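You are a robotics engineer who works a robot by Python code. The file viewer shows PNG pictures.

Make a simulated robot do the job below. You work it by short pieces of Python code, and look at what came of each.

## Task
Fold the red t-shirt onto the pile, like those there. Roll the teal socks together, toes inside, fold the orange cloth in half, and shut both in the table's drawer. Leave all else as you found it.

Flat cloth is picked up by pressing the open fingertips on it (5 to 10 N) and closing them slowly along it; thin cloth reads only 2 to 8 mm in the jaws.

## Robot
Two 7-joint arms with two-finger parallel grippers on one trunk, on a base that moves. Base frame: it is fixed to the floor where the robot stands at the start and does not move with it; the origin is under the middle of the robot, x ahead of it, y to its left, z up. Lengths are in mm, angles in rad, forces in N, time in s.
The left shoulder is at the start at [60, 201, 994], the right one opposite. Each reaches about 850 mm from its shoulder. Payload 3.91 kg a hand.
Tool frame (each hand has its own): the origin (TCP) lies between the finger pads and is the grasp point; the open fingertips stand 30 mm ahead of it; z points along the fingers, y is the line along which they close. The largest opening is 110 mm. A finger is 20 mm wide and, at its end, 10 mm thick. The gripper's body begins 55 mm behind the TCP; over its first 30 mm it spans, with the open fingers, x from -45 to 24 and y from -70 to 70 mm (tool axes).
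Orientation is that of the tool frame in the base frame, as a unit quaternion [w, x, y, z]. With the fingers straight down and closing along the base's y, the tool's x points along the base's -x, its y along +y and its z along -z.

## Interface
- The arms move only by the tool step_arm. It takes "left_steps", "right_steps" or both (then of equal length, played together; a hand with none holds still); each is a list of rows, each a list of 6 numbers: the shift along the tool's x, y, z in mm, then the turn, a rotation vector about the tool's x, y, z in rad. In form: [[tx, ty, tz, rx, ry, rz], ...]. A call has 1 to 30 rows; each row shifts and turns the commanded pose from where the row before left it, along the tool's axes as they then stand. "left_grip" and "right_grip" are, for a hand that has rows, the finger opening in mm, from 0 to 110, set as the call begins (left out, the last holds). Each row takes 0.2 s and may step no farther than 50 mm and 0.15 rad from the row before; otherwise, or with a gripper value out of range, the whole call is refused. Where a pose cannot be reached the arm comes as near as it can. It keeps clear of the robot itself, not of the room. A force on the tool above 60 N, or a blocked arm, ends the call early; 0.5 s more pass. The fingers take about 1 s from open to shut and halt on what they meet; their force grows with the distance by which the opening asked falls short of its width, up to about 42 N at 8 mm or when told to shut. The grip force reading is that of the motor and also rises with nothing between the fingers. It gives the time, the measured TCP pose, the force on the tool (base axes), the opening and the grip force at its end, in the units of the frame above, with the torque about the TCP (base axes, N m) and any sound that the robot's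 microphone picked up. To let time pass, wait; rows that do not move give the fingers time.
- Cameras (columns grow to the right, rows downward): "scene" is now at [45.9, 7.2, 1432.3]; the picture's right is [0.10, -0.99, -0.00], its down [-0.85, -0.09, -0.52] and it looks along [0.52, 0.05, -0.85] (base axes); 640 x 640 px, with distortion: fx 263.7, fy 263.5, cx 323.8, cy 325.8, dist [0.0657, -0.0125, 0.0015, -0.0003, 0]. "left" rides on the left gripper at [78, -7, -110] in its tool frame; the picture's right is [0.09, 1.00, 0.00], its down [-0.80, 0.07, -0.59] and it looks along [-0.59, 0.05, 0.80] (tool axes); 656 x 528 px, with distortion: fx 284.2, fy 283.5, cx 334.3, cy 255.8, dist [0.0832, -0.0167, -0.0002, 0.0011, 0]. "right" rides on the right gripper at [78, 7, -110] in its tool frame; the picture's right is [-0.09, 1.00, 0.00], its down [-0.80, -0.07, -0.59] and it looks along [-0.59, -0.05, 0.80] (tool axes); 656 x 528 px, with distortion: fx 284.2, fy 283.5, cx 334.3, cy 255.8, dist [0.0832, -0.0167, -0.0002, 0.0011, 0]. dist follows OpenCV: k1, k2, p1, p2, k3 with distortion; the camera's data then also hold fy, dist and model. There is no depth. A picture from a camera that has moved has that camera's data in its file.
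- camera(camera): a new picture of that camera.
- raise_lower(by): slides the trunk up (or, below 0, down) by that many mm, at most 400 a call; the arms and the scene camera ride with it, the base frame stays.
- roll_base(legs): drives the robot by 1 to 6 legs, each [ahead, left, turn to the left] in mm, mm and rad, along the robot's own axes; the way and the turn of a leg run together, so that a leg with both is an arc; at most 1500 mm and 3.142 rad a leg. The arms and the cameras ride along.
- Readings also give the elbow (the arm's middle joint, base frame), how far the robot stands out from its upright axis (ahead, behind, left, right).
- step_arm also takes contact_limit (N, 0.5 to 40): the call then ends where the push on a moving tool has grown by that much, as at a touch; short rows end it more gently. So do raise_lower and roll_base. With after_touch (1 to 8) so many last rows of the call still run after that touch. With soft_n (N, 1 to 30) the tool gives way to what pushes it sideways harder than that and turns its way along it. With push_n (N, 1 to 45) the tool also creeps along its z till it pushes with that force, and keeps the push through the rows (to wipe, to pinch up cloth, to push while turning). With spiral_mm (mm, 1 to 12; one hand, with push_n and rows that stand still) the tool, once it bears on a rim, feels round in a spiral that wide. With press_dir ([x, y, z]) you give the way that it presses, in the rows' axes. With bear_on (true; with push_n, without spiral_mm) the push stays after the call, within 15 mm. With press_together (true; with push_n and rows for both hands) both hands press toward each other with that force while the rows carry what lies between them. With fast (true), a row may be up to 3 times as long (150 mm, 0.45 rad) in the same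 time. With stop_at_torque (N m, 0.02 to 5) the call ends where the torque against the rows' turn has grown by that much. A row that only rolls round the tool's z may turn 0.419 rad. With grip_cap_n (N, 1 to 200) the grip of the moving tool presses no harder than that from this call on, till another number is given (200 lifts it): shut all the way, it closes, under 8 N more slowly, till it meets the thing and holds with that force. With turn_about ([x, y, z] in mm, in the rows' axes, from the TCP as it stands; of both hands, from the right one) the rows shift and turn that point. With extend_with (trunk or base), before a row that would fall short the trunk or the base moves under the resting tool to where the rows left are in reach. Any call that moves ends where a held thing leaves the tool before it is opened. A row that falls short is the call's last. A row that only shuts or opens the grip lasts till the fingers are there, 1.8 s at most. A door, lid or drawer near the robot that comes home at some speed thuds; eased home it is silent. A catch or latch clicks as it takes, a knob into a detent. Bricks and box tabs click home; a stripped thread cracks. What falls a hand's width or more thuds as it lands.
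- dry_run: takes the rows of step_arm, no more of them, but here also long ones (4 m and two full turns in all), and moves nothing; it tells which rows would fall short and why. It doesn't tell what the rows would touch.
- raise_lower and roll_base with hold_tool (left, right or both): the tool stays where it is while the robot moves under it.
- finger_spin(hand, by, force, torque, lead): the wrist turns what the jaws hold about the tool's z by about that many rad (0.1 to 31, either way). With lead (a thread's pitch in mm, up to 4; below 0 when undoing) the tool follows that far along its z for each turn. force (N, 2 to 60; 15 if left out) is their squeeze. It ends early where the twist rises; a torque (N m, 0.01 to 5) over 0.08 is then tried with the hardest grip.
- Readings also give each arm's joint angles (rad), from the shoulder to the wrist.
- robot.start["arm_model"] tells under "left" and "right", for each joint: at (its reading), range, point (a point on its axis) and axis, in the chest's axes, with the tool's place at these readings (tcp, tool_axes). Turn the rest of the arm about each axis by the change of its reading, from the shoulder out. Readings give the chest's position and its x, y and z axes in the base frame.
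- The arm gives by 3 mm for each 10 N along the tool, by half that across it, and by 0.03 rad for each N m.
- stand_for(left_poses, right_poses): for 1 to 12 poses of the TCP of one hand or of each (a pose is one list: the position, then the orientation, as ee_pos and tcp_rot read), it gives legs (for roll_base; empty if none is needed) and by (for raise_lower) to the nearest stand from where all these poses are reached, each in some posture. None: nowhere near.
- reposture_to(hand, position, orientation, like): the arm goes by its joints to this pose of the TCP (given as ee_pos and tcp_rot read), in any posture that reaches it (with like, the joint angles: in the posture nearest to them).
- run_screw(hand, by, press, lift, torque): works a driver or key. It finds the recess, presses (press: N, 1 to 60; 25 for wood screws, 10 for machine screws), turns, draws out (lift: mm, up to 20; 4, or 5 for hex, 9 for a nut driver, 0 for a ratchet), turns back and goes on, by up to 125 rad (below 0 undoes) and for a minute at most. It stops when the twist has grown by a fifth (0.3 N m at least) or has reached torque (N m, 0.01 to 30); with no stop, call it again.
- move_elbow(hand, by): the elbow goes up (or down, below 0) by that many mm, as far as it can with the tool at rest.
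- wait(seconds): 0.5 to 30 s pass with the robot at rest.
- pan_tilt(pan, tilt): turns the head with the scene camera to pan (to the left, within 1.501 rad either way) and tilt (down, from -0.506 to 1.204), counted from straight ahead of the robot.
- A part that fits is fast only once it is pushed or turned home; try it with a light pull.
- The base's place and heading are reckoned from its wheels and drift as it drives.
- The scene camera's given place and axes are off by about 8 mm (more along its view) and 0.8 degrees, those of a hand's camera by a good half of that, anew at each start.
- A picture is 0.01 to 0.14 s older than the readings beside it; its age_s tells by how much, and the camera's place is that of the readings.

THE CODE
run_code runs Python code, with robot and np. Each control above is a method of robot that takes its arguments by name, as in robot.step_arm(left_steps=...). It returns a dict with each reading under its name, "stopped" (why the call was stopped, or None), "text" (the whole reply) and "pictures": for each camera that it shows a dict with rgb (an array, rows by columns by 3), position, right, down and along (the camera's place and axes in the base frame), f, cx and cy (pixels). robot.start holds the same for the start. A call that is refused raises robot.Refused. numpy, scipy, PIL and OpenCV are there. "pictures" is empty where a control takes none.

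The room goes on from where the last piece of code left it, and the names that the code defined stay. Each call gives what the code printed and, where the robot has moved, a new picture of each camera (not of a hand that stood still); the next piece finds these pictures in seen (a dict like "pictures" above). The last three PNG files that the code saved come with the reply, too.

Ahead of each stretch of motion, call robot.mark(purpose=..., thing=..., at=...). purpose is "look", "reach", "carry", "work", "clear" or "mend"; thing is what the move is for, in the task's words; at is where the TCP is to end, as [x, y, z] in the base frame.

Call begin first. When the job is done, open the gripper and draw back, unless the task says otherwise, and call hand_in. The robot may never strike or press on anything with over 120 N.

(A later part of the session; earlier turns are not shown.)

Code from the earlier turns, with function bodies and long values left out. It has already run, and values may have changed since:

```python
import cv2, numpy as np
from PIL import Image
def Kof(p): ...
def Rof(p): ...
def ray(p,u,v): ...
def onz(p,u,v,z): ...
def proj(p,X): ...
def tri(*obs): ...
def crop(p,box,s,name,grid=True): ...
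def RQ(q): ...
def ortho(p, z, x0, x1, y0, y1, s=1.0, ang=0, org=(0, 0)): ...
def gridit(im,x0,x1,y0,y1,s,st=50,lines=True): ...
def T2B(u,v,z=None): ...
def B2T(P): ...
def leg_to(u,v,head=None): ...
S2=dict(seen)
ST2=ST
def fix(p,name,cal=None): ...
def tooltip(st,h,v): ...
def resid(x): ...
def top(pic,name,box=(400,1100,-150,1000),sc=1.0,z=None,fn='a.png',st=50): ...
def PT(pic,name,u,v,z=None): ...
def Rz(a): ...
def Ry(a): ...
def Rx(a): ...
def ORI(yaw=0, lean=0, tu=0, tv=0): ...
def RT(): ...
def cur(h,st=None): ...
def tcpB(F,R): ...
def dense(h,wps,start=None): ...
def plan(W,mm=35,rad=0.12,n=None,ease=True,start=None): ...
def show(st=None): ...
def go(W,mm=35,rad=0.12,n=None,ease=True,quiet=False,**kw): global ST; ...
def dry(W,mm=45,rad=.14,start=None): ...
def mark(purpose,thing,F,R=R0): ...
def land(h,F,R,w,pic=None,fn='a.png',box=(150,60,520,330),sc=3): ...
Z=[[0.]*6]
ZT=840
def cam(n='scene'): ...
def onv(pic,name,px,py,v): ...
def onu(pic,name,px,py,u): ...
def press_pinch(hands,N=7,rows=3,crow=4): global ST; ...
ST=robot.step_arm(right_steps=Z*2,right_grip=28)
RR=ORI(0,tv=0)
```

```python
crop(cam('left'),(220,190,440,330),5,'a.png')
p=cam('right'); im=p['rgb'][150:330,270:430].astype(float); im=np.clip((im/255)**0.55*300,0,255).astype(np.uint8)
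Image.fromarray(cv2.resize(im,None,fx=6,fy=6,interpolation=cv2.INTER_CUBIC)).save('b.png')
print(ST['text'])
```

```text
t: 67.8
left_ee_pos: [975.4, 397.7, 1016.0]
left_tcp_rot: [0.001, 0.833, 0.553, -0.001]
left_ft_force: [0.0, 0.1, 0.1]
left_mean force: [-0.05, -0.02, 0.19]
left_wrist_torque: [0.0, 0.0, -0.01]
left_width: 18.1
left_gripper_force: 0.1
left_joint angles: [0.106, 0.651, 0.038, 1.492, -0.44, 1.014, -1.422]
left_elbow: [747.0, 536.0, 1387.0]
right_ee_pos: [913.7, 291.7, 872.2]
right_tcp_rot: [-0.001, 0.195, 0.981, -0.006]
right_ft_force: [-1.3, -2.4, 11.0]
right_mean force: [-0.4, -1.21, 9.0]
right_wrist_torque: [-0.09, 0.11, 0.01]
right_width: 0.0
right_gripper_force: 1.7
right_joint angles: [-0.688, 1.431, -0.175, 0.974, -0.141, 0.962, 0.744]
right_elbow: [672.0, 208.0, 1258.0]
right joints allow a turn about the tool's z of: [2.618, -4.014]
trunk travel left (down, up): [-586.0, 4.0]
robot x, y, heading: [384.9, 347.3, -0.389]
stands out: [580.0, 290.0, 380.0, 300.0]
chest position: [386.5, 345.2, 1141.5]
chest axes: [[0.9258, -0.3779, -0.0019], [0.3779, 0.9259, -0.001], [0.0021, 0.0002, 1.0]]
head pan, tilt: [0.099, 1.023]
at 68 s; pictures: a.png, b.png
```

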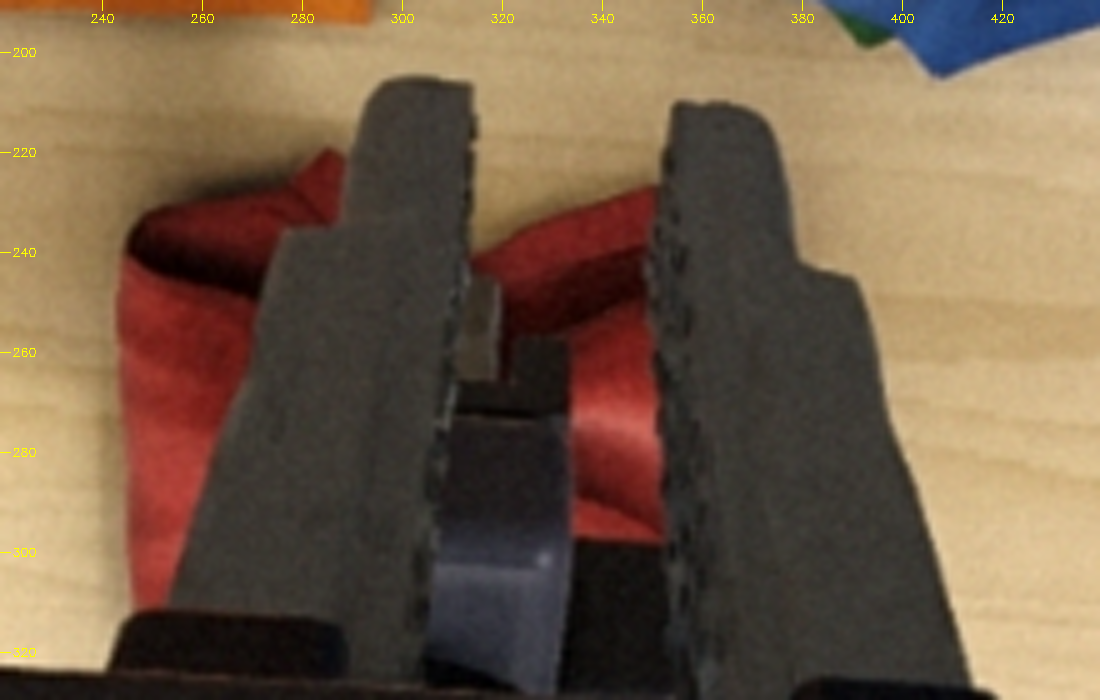

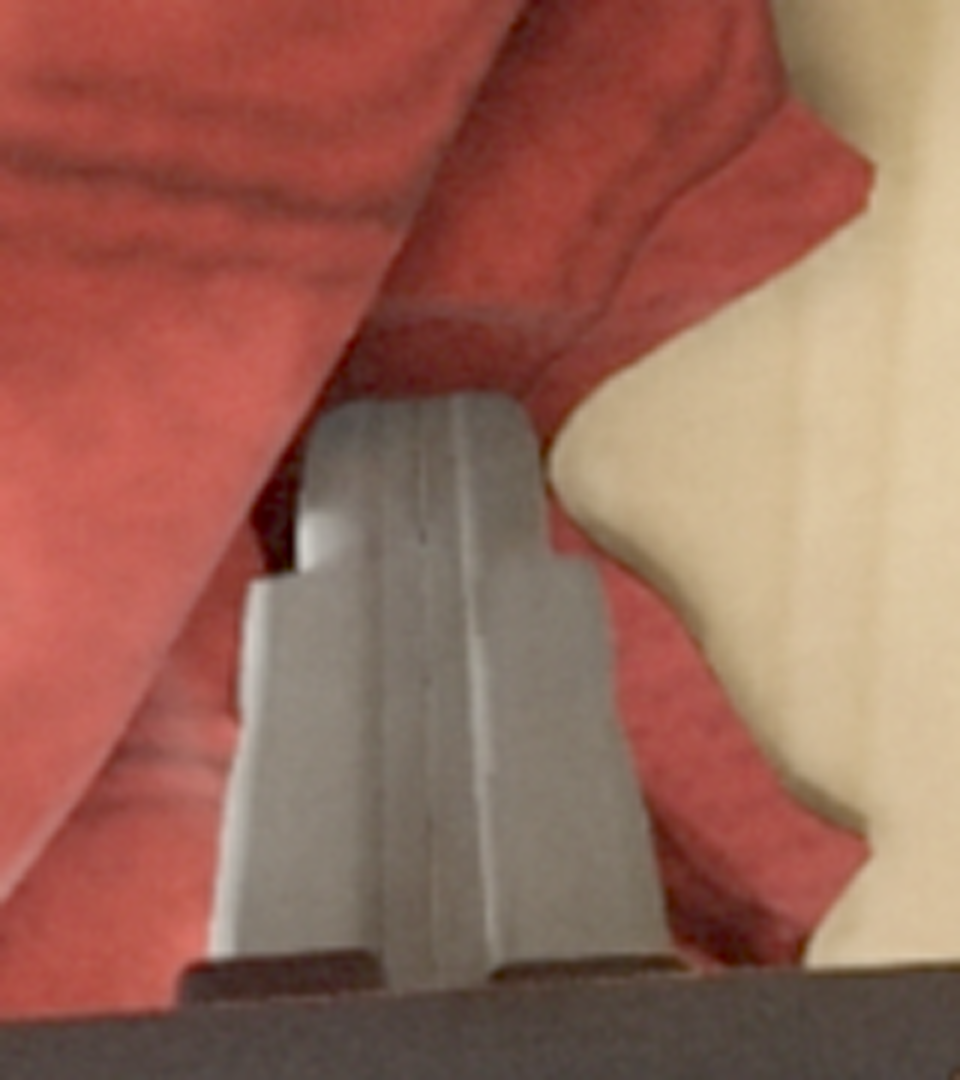

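```python
def fakecam(h,F,R):
    p=dict(S2[h]); Rt=RQ(ST2[h+'_tcp_rot']); P=np.array(ST2[h+'_ee_pos'])
    Rb=RT()@R; Pb=np.array(tcpB(F,R)); M=Rb@Rt.T
    p['position']=Pb+M@(p['position']-P)
    for k in('right','down','along'): p[k]=M@p[k]
    return p
pr=fakecam('right',(727.1,225.4,857.7),ORI(90,tu=-45)); pl=fakecam('left',(755.1,519.9,873.8),ORI(-104,tu=-32))
print('label',B2T(tri((fix(pr,'right'),566,247),(fix(pl,'left'),75,294))[0]),tri((fix(pr,'right'),566,247),(fix(pl,'left'),75,294))[1])
for uv in((597,112),(560,185),(505,305),(628,75),(620,200),(575,310)): print(uv,[onu(pr,'right',*uv,u) for u in(380,400)])
for uv in((0,118),(50,200),(135,318),(0,240),(50,325)): print('L',uv,[onu(pl,'left',*uv,u) for u in(380,400)])
for uv in((500,148),(548,152),(495,190),(535,205)): print('col',uv,[onv(pr,'right',*uv,v) for v in(420,468)])
```

```text
label [398.974 387.259 933.537] [1.5, 1.5]
(597, 112) [array([380. , 233.4, 903.6]), array([400. , 229.2, 906.2])]
(560, 185) [array([380. , 316.2, 898.5]), array([400. , 308.3, 901.3])]
(505, 305) [array([380. , 540.1, 889.1]), array([400. , 522.1, 892.4])]
(628, 75) [array([380. , 200.9, 914.5]), array([400. , 198.2, 916.6])]
(620, 200) [array([380. , 322.6, 955.6]), array([400. , 314.4, 955.8])]
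(575, 310) [array([380. , 494.5, 970.4]), array([400. , 478.6, 969.9])]
L (0, 118) [array([380. , 569.3, 879.5]), array([400. , 570.3, 883.7])]
L (50, 200) [array([380. , 488. , 891.1]), array([400. , 492.6, 894.8])]
L (135, 318) [array([380. , 299.6, 902.6]), array([400. , 312.6, 905.8])]
L (0, 240) [array([380. , 468.3, 946. ]), array([400. , 473.8, 947.3])]
L (50, 325) [array([380. , 359.7, 970. ]), array([400. , 369.9, 970.2])]
col (500, 148) [array([-67.6, 420. , 677.8]), array([-220.5,  468. ,  629.2])]
col (548, 152) [array([-74.3, 420. , 785.5]), array([-228.3,  468. ,  755.4])]
col (495, 190) [array([197.7, 420. , 773.2]), array([ 90.3, 468. , 741.1])]
col (535, 205) [array([228.1, 420. , 853.8]), array([126. , 468. , 835.5])]
at 68 s; pictures: none, as the robot has not moved
```

```python
mark("mend","red t-shirt",(733,619,842),RR)
ST=robot.step_arm(right_steps=Z*2,right_grip=28,push_n=4)
mark("clear","red t-shirt",(640,60,990),ORI(20))
go({'right':[((733,616,885),ORI(0)),((715,500,955),ORI(3)),((640,60,990),ORI(20))],
    'left':[((749,738,986),ORI(-88)),((742,680,990),ORI(-72)),((670,400,985),ORI(-5))]},mm=45,rad=.14,left_grip=36,right_grip=28)
top(cam(),'scene',(430,1060,100,760),1.7,fn='c.png')
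```

```text
left tip [671.2 399.5 983.9] z [-0.  0. -1.] y [0.08 1.   0.  ] w 36.3 gf 0.0 F [0.1 0.2 0.2] q [-0.77  0.91 -0.22  1.5  -0.14  0.96  0.62]
right tip [641.7  59.4 989. ] z [ 0. -0. -1.] y [-0.35  0.94 -0.01] w 28.1 gf 0.1 F [ 0.1  0.  -0.3] q [ 0.22  0.39 -0.27  1.75 -0.28  0.87 -0.64]
t 73.3 stopped None base [223.023 468.002  -0.389] trunk [-586.0, 4.0]
["left joints allow a turn about the tool's z of: [4.189, -3.142]", "right joints allow a turn about the tool's z of: [4.538, -2.618]"]
at 73 s; pictures: scene, right, left, c.png
```

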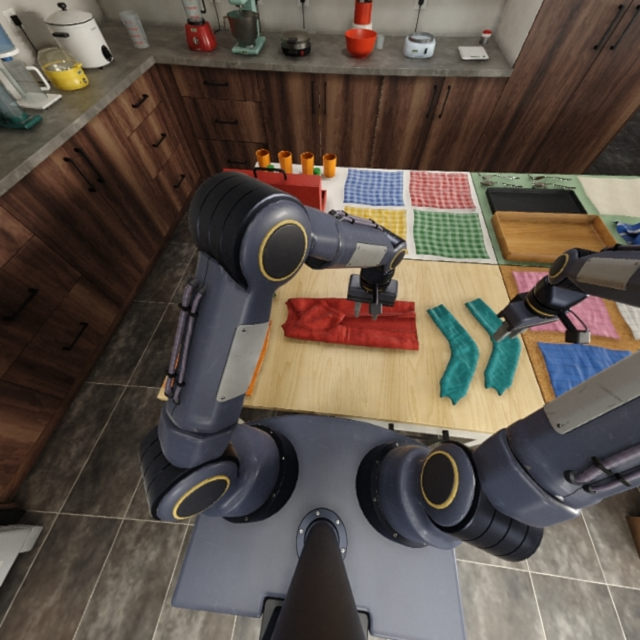

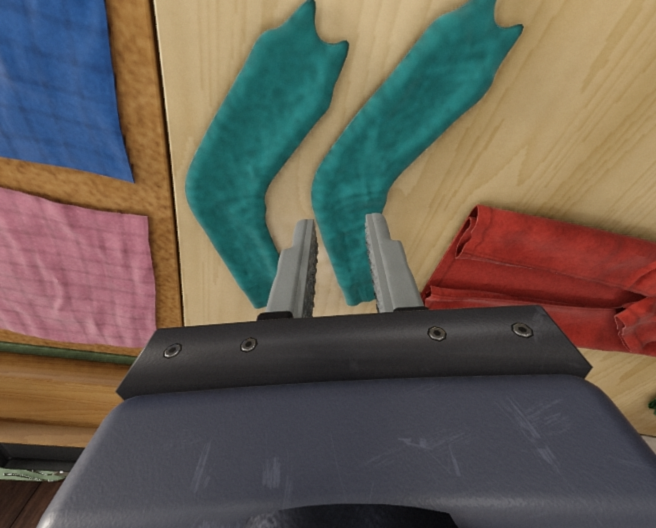

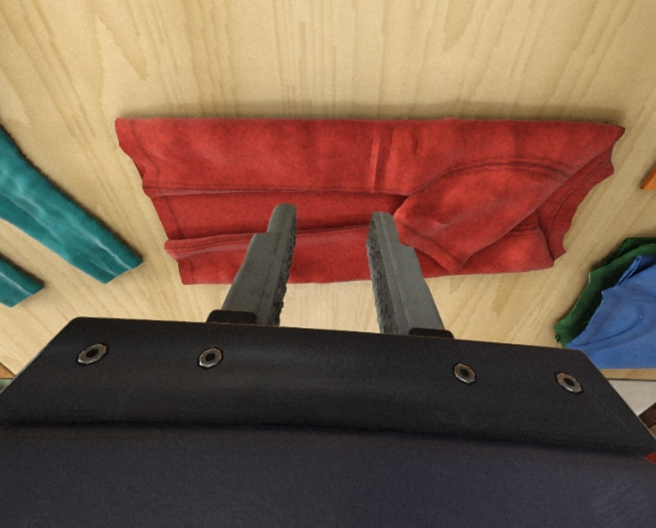

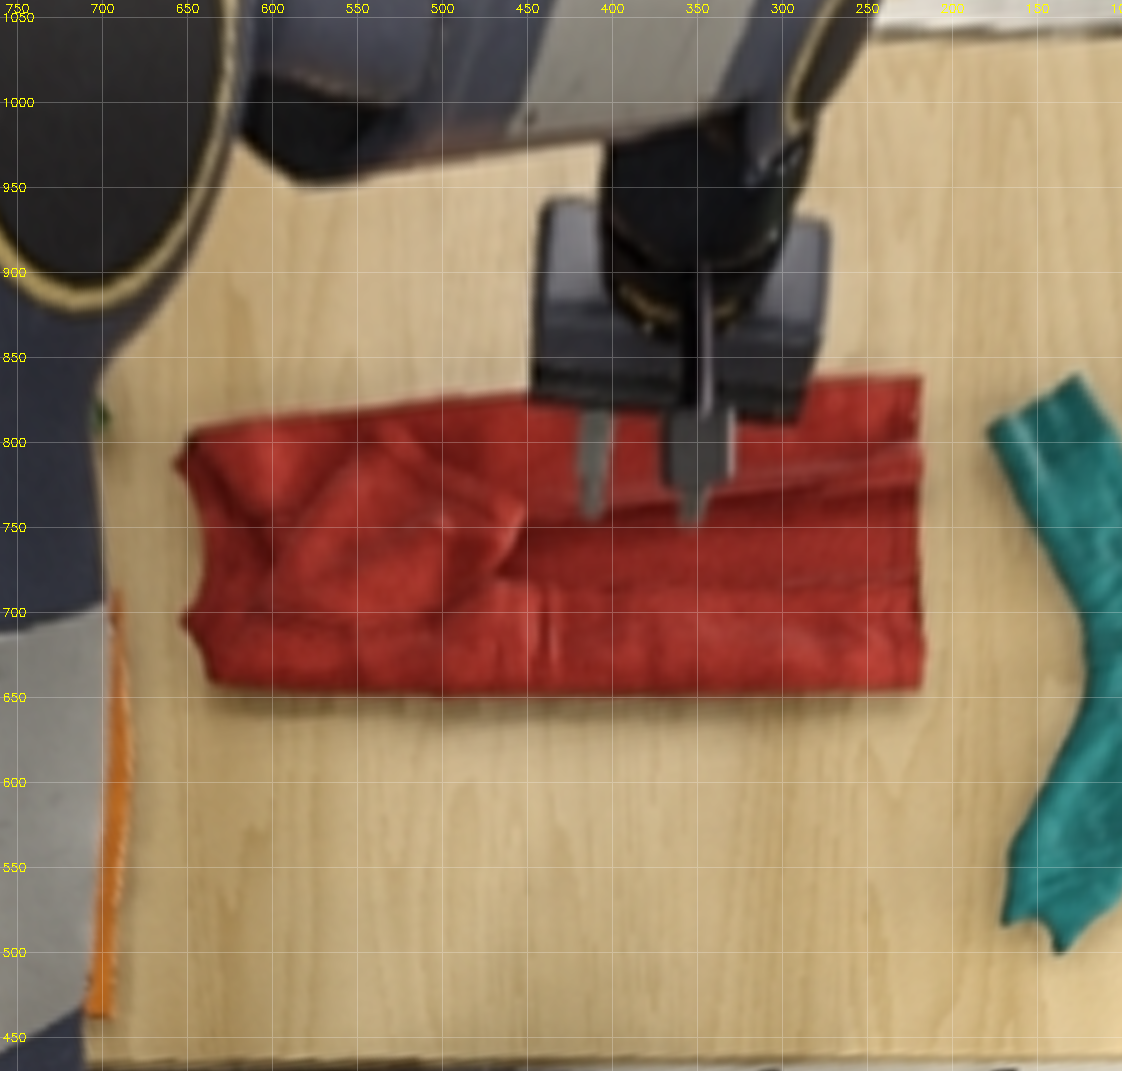

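```python
mark("reach","red t-shirt",(748,440,984),ORI(-5))
leg=leg_to(300,505); print(leg)
ST=robot.roll_base(legs=[leg]); show()
top(cam(),'scene',(430,1060,100,960),1.5,fn='c.png')
```

```text
[77.03293624029386, 36.882087824099, -0.0030000000000000027]
left tip [746.8 434.6 983.5] z [-0.  0. -1.] y [0.09 1.   0.  ] w 36.3 gf 0.0 F [-0.1 -0.2  0. ] q [-0.77  0.91 -0.22  1.5  -0.14  0.95  0.62]
right tip [716.   94.7 989.4] z [ 0. -0. -1.] y [-0.34  0.94 -0.01] w 28.1 gf 0.0 F [ 0.2 -0.5  0. ] q [ 0.22  0.39 -0.27  1.75 -0.28  0.87 -0.64]
t 75.0 stopped None base [296.853 500.904  -0.396] trunk [-586.0, 4.0]
at 75 s; pictures: scene, right, left, c.png
```

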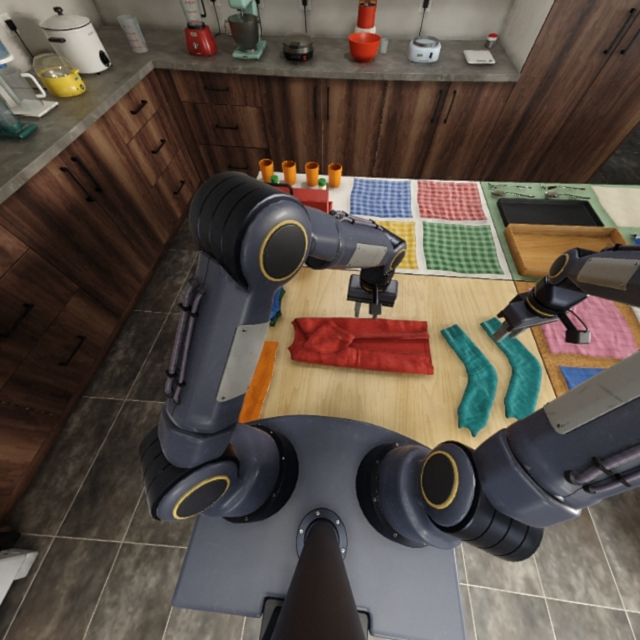

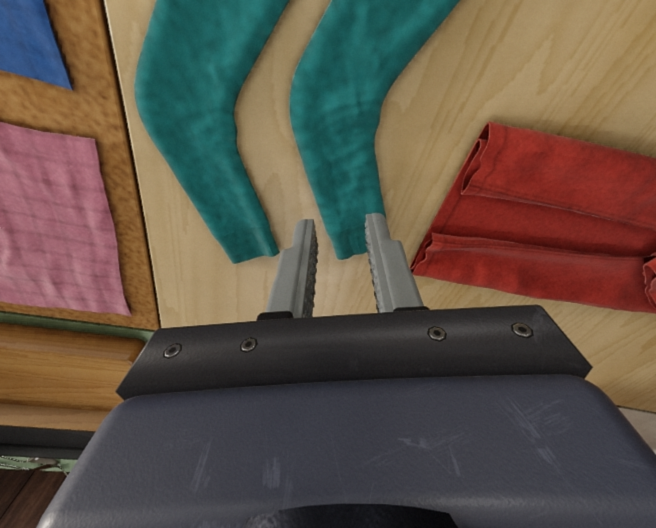

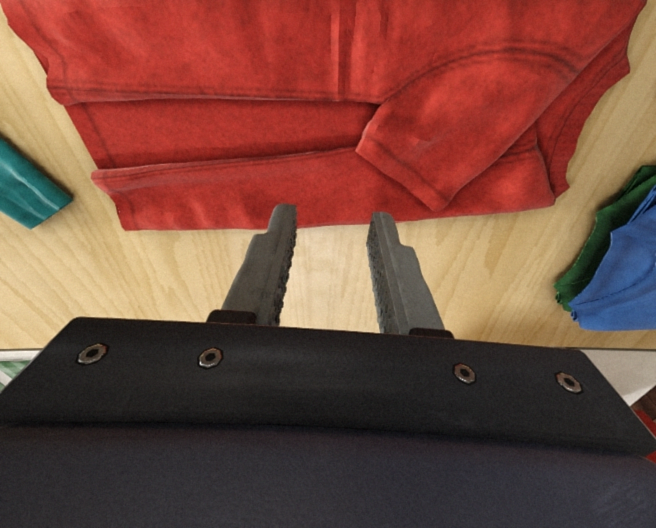

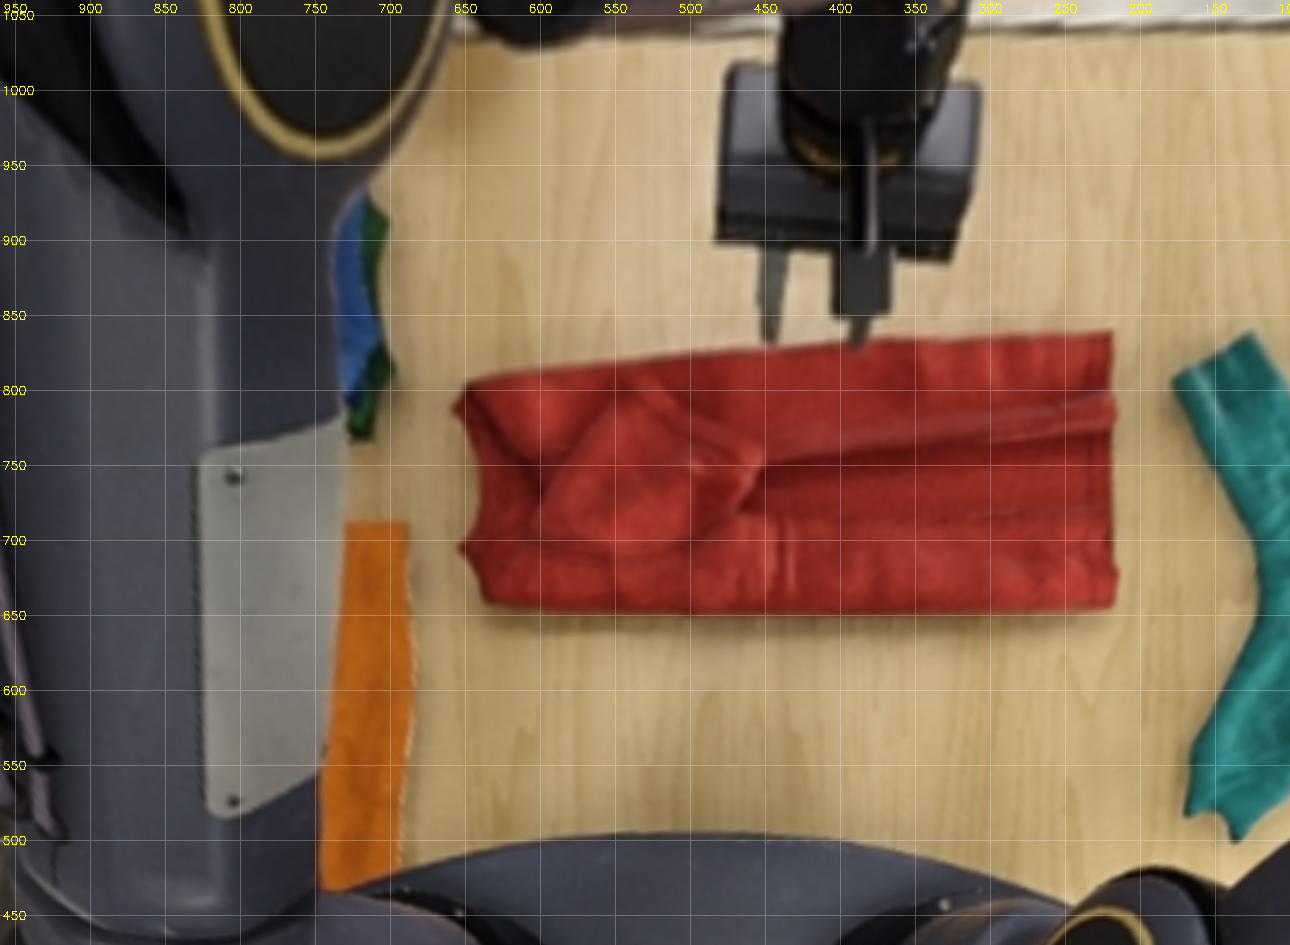

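```python
RL=ORI(0)
mark("reach","red t-shirt",(746,245,ZT+32),RL)
go({'left':[((746,300,935),ORI(-2)),((746,245,ZT+32),RL)]},mm=40,rad=.13,left_grip=38)
land('left',(746,245,ZT+2),RL,38,pic=cam('left'),fn='b.png')
dry({'left':[((746,245,843),RL),((745,330,945),ORI(0,tv=-8)),((742,430,1020),ORI(0,tv=-18)),((736,540,955),ORI(0,tv=-33)),((732,610,875),ORI(0,tv=-45))]})
```

```text
left tip [746.4 244.9 871.5] z [-0.  0. -1.] y [-0.  1.  0.] w 36.3 gf 0.0 F [0.1 0.2 0.1] q [-0.9   1.52 -0.18  0.79 -0.06  1.1   0.9 ]
right tip [716.2  94.8 989.4] z [ 0. -0. -1.] y [-0.34  0.94 -0.01] w 28.1 gf 0.1 F [-0.1 -0.4  0.1] q [ 0.22  0.39 -0.27  1.75 -0.28  0.87 -0.64]
t 76.8 stopped None base [296.853 500.904  -0.396] trunk [-586.0, 4.0]
["left joints allow a turn about the tool's z of: [4.189, -2.269]"]
14 every row is in reach
at 77 s; pictures: scene, left, b.png
```

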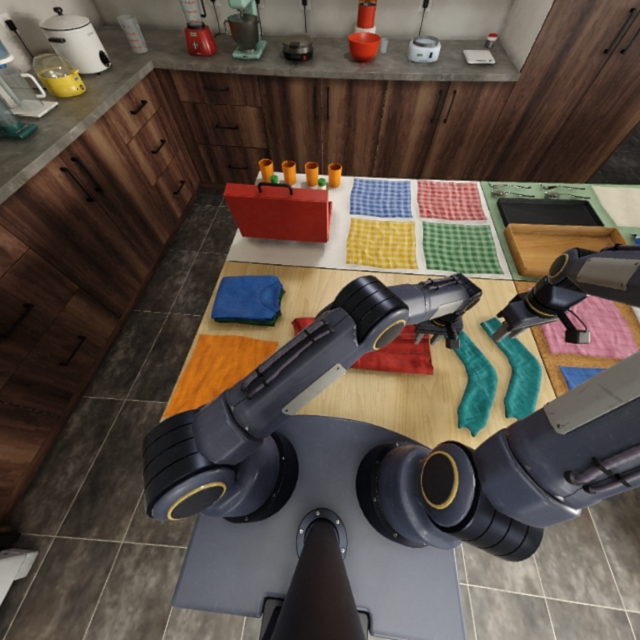

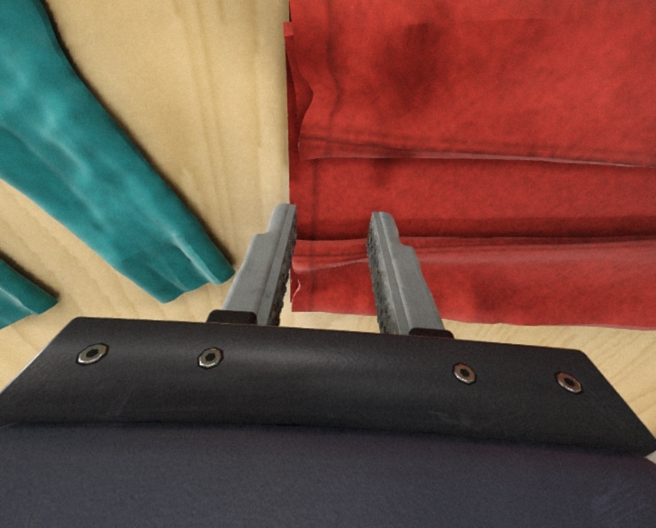

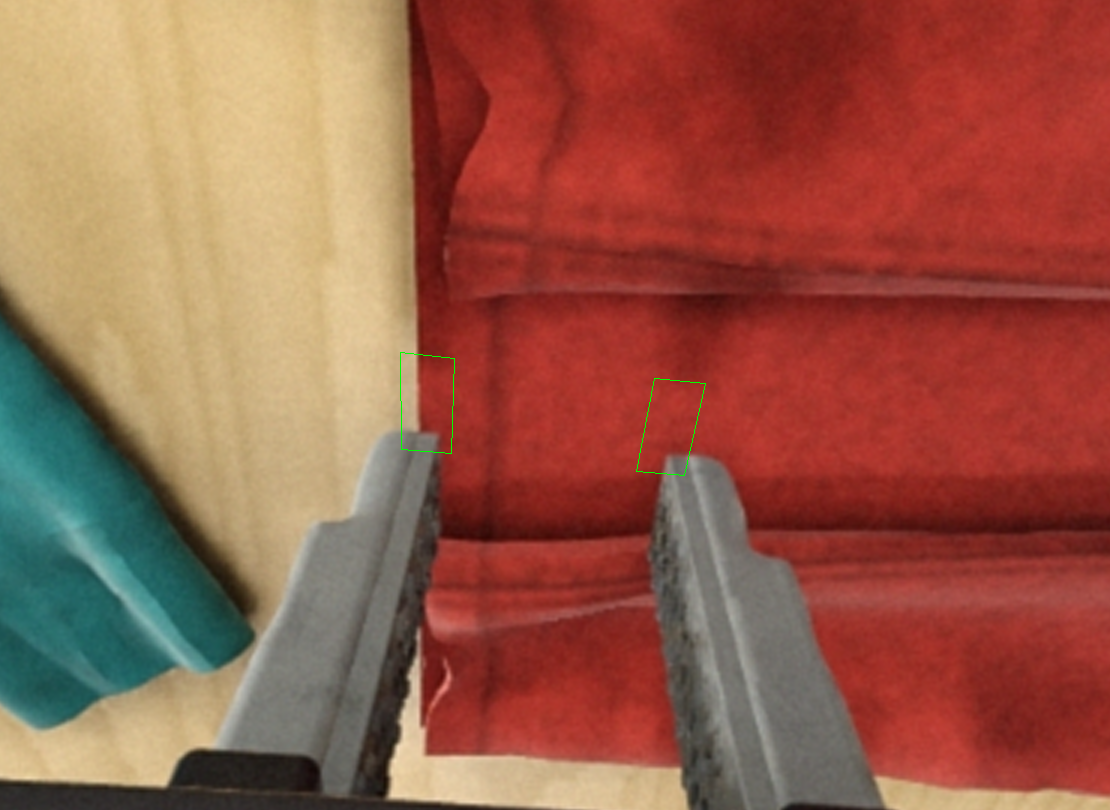

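```python
mark("work","red t-shirt",(746,247,842),RL)
go({'left':[((746,247,843.5),RL)]},n=3,quiet=True,left_grip=40)
press_pinch(('left',))
crop(cam('left'),(220,60,460,330),4,'b.png')
```

```text
left tip [746.4 246.4 842.2] z [ 0.01 -0.01 -1.  ] y [ 0.01  1.   -0.01] w 40.3 gf 0.0 F [-1.   0.8  8.3] q [-0.88  1.56 -0.18  0.8  -0.06  1.04  0.89]
right tip [715.9  94.9 989.4] z [ 0. -0. -1.] y [-0.34  0.94 -0.01] w 28.1 gf 0.1 F [ 0.2 -0.2  0.1] q [ 0.22  0.39 -0.27  1.75 -0.28  0.87 -0.64]
t 78.5 stopped None base [296.853 500.904  -0.396] trunk [-586.0, 4.0]
["left joints allow a turn about the tool's z of: [4.189, -2.443]"]
left tip [747.1 245.6 842.4] z [ 0.01 -0.01 -1.  ] y [ 0.    1.   -0.01] w 4.1 gf 9.4 F [-1.  -0.1  7.4] q [-0.88  1.56 -0.18  0.8  -0.06  1.03  0.89]
right tip [716.   94.7 989.4] z [ 0. -0. -1.] y [-0.34  0.94 -0.01] w 28.1 gf 0.1 F [ 0.  -0.3 -0.1] q [ 0.22  0.39 -0.27  1.75 -0.28  0.87 -0.64]
t 82.7 stopped None base [296.853 500.904  -0.396] trunk [-586.0, 4.0]
["left joints allow a turn about the tool's z of: [4.189, -2.443]"]
at 83 s; pictures: scene, left, b.png
```

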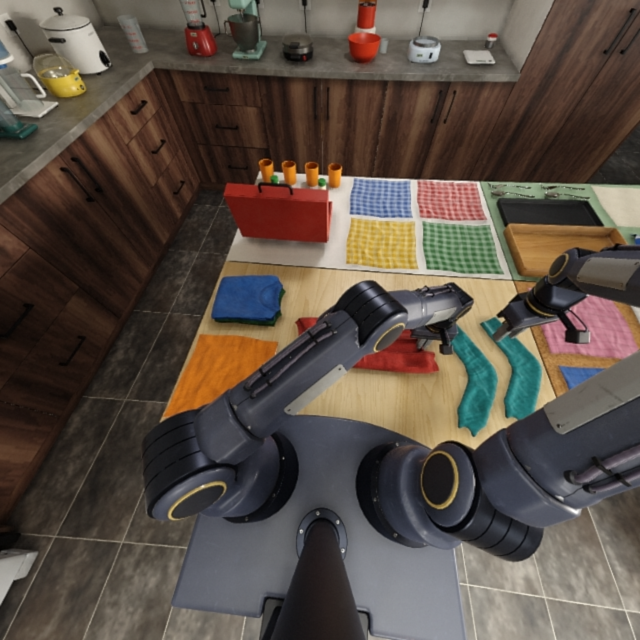

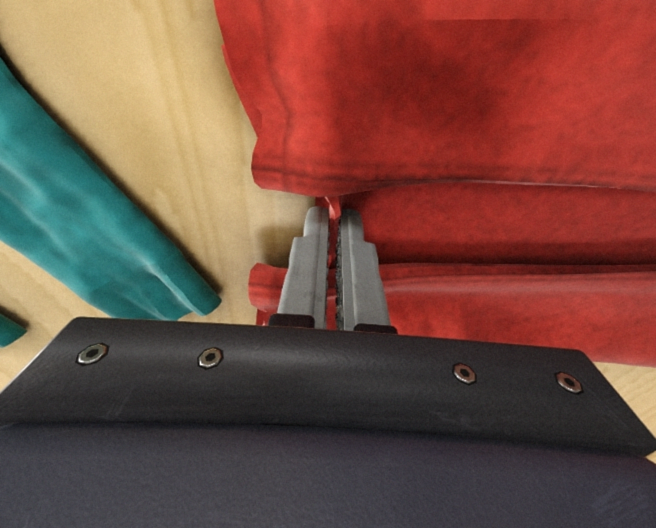

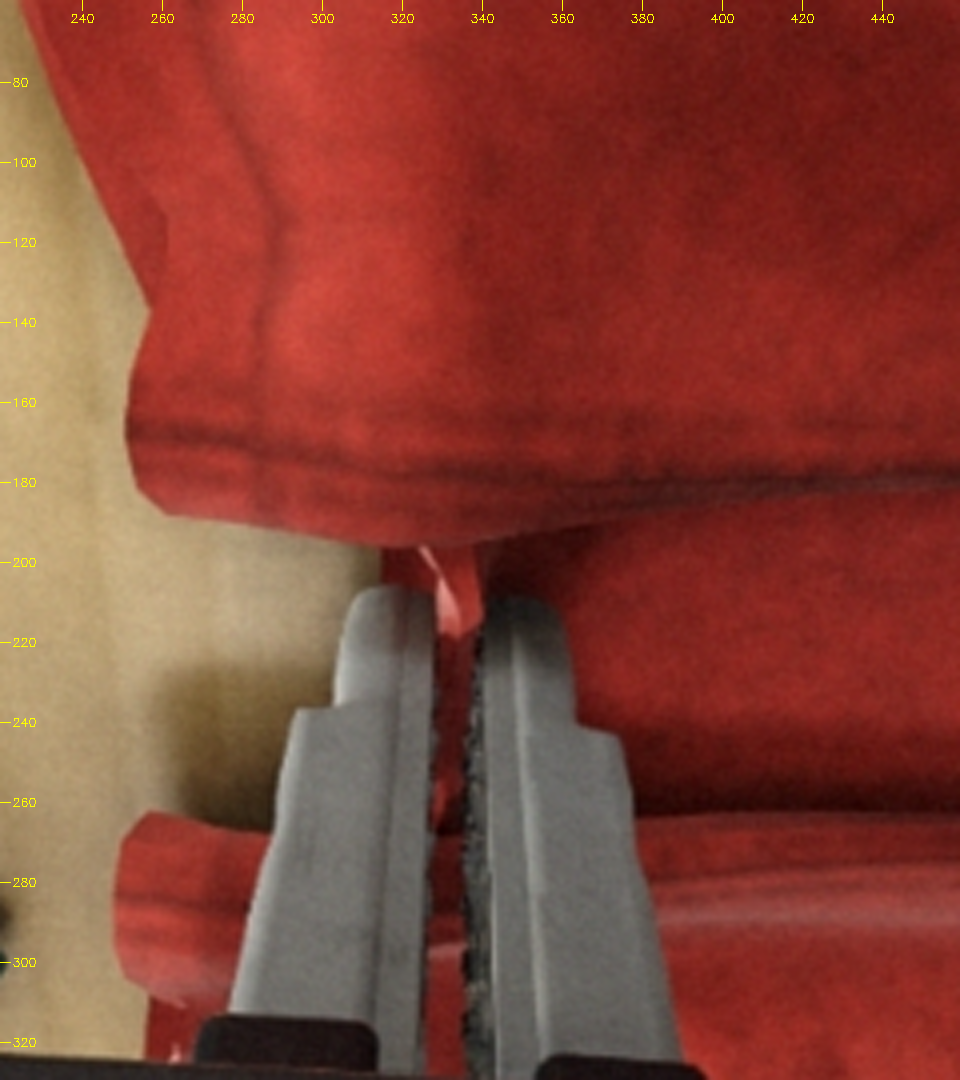

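```python
mark("work","red t-shirt",(741,450,1000),ORI(0,tv=-20))
go({'left':[((746,268,888),ORI(0,tv=-2)),((745,325,955),ORI(0,tv=-7)),((743,390,995),ORI(0,tv=-13)),((741,450,1000),ORI(0,tv=-20))]},mm=24,rad=.08,left_grip=0,grip_cap_n=20)
p=cam(); crop(p,(260,250,480,400),5,'a.png'); crop(cam('right'),(400,80,656,330),4,'b.png')
```

```text
left tip [740.5 451.  996.9] z [-0.01 -0.33 -0.94] y [-0.    0.94 -0.33] w 3.3 gf 19.1 F [ 0.1 -0.2  0. ] q [-0.49  0.73 -0.04  1.72  0.04  0.7   0.44]
right tip [716.2  94.7 989.3] z [ 0. -0. -1.] y [-0.34  0.94 -0.01] w 28.1 gf 0.0 F [ 0.1  0.  -0.1] q [ 0.22  0.39 -0.27  1.75 -0.28  0.87 -0.64]
t 85.8 stopped None base [296.853 500.904  -0.396] trunk [-586.0, 4.0]
["left joints allow a turn about the tool's z of: [4.189, -3.316]"]
at 86 s; pictures: scene, left, a.png, b.png
```

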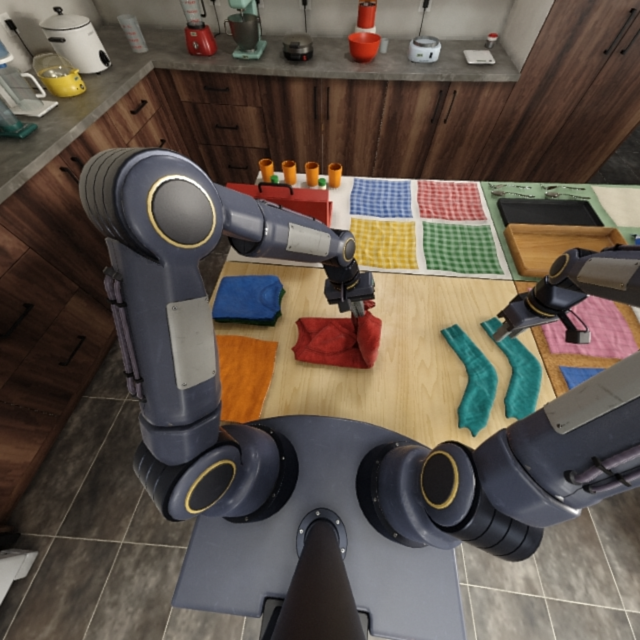

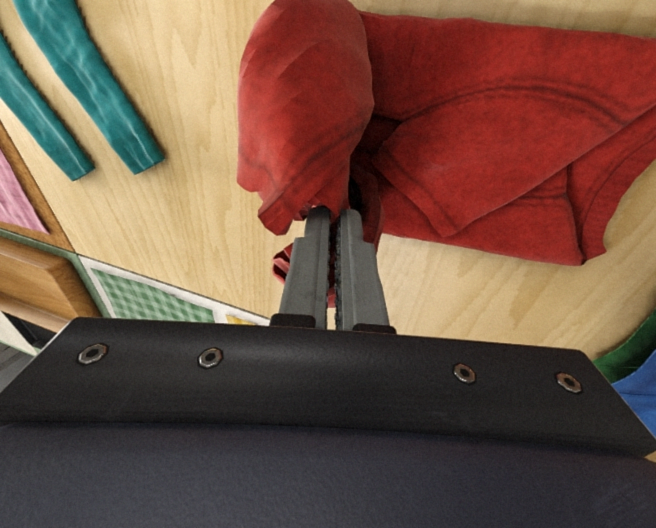

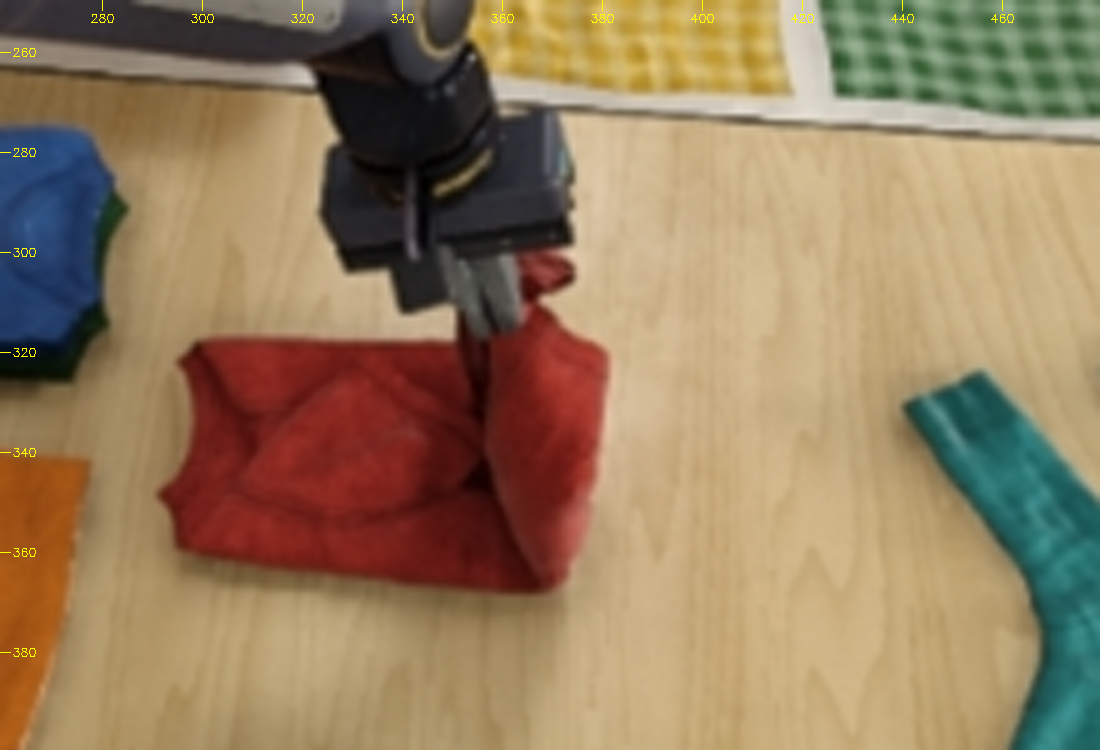

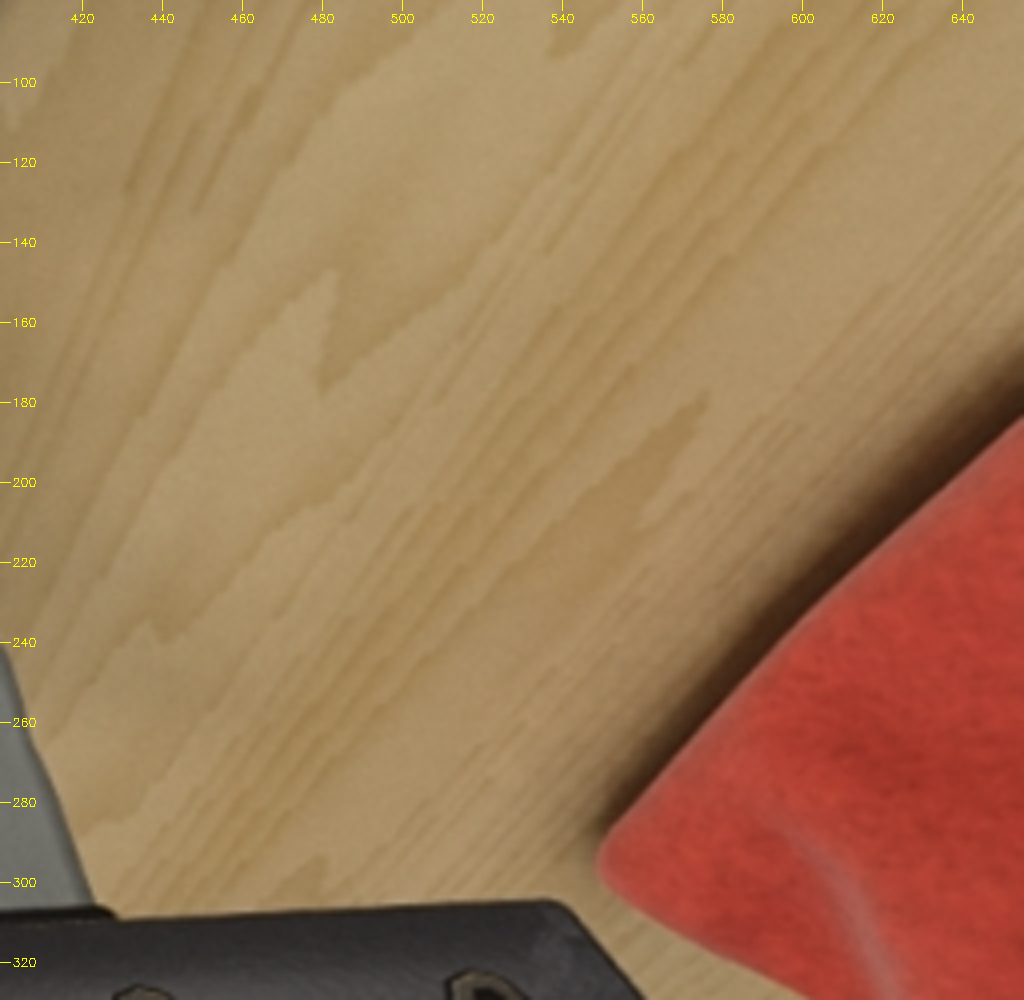

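```python
mark("work","red t-shirt",(737,562,905),ORI(0,tv=-42))
go({'left':[((739,515,960),ORI(0,tv=-32)),((737,562,905),ORI(0,tv=-42))]},mm=22,rad=.08)
p=cam(); top(p,'scene',(580,900,330,720),3,fn='a.png')
```

```text
left tip [737.6 562.2 905.2] z [ 0.   -0.67 -0.74] y [ 0.    0.74 -0.67] w 3.3 gf 19.0 F [ 0.3 -0.3  0.1] q [ 0.38  0.86  0.36  1.89  0.26  0.49 -0.36]
right tip [716.1  95.4 989.6] z [ 0. -0. -1.] y [-0.34  0.94 -0.01] w 28.1 gf 0.1 F [ 0.2 -0.2 -0.2] q [ 0.22  0.39 -0.27  1.75 -0.28  0.87 -0.64]
t 88.8 stopped None base [296.853 500.904  -0.396] trunk [-586.0, 4.0]
["left joints allow a turn about the tool's z of: [3.84, -4.014]"]
at 89 s; pictures: scene, left, a.png
```

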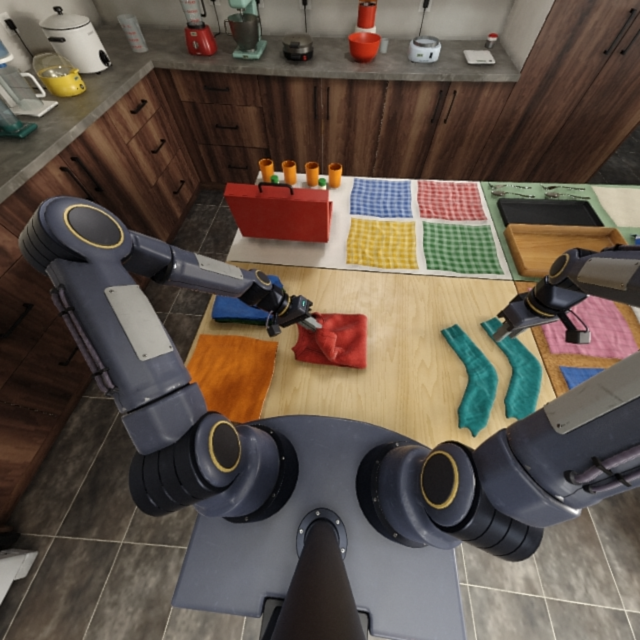

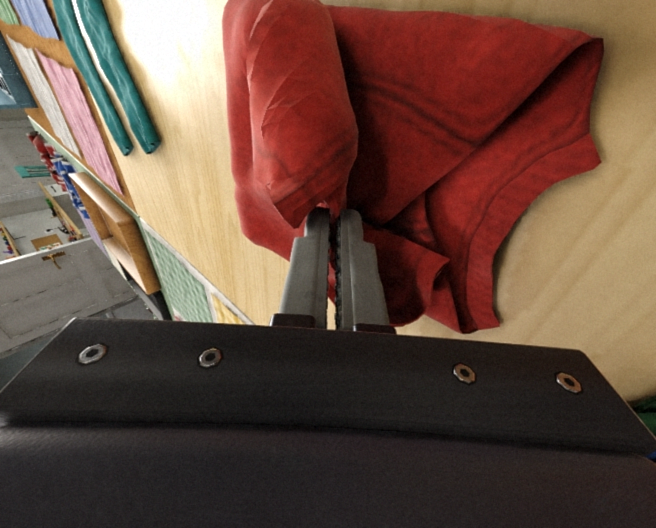

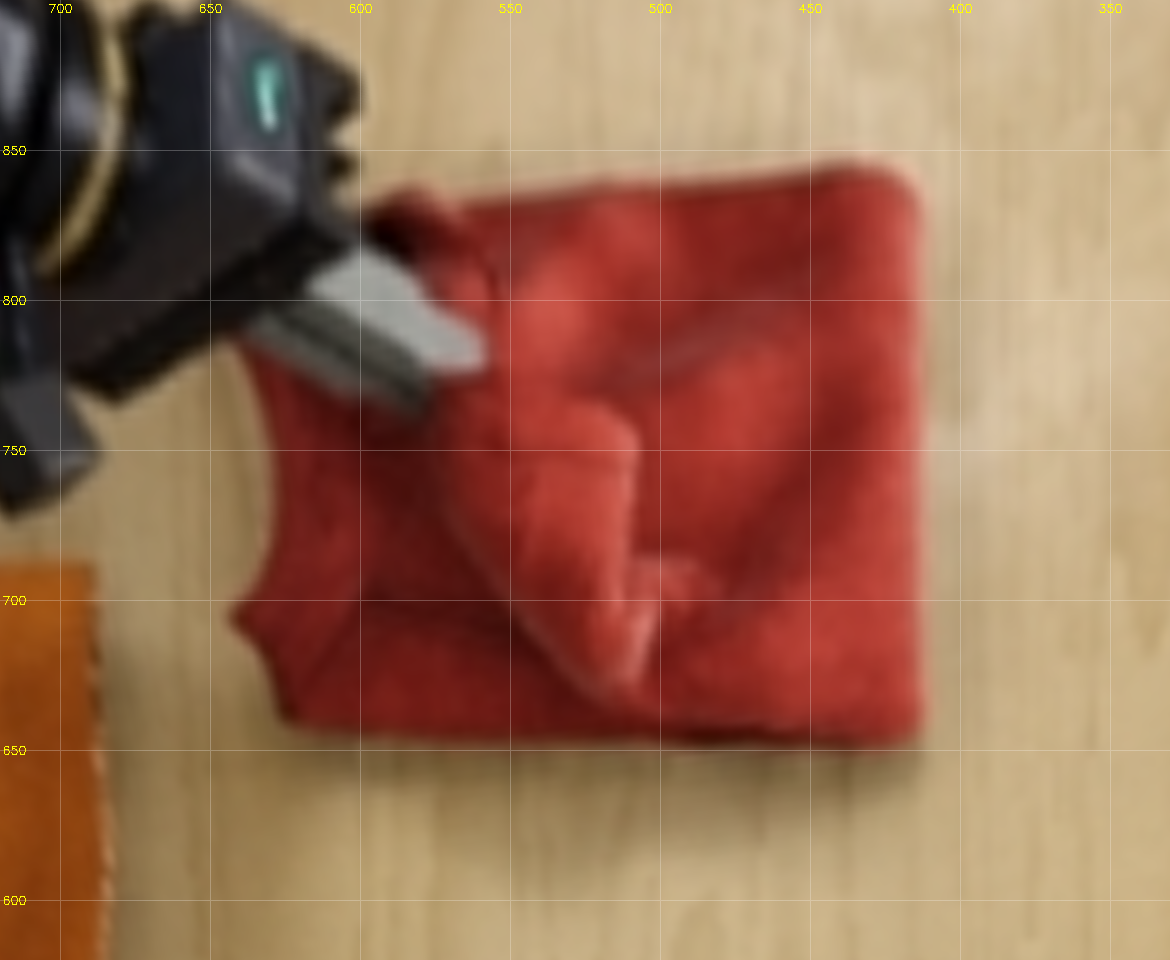

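```python
mark("work","red t-shirt",(735,590,882),ORI(-8,tv=-56))
go({'left':[((736,578,897),ORI(-5,tv=-52)),((735,590,882),ORI(-8,tv=-56))]},mm=14,rad=.08)
mark("clear","red t-shirt",(735,590,882),ORI(-8,tv=-56))
ST=robot.step_arm(left_steps=Z,left_grip=18); show()
p=cam(); top(p,'scene',(580,900,330,720),3,fn='a.png')
```

```text
left tip [734.8 590.6 881.8] z [ 0.   -0.83 -0.56] y [ 0.13  0.56 -0.82] w 3.3 gf 19.4 F [ 0.1 -0.4  0.2] q [ 0.7   1.03  0.52  1.81  0.23  0.62 -0.71]
right tip [716.2  95.7 989.7] z [ 0. -0. -1.] y [-0.34  0.94 -0.01] w 28.1 gf 0.1 F [ 0.3 -0.1 -0.1] q [ 0.22  0.39 -0.27  1.75 -0.28  0.87 -0.64]
t 91.7 stopped None base [296.853 500.904  -0.396] trunk [-586.0, 4.0]
["left joints allow a turn about the tool's z of: [3.316, -4.363]"]
left tip [734.8 589.3 881.7] z [-0.01 -0.83 -0.56] y [ 0.14  0.55 -0.82] w 18.5 gf 0.1 F [-0.1 -0.   0.2] q [ 0.7   1.04  0.52  1.8   0.23  0.62 -0.71]
right tip [716.2  95.7 989.7] z [ 0. -0. -1.] y [-0.34  0.94 -0.01] w 28.1 gf 0.2 F [ 0.3 -0.1 -0.2] q [ 0.22  0.39 -0.27  1.75 -0.28  0.87 -0.64]
t 97.5 stopped None base [296.853 500.904  -0.396] trunk [-586.0, 4.0]
["left joints allow a turn about the tool's z of: [3.316, -4.363]"]
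at 98 s; pictures: scene, left, a.png
```

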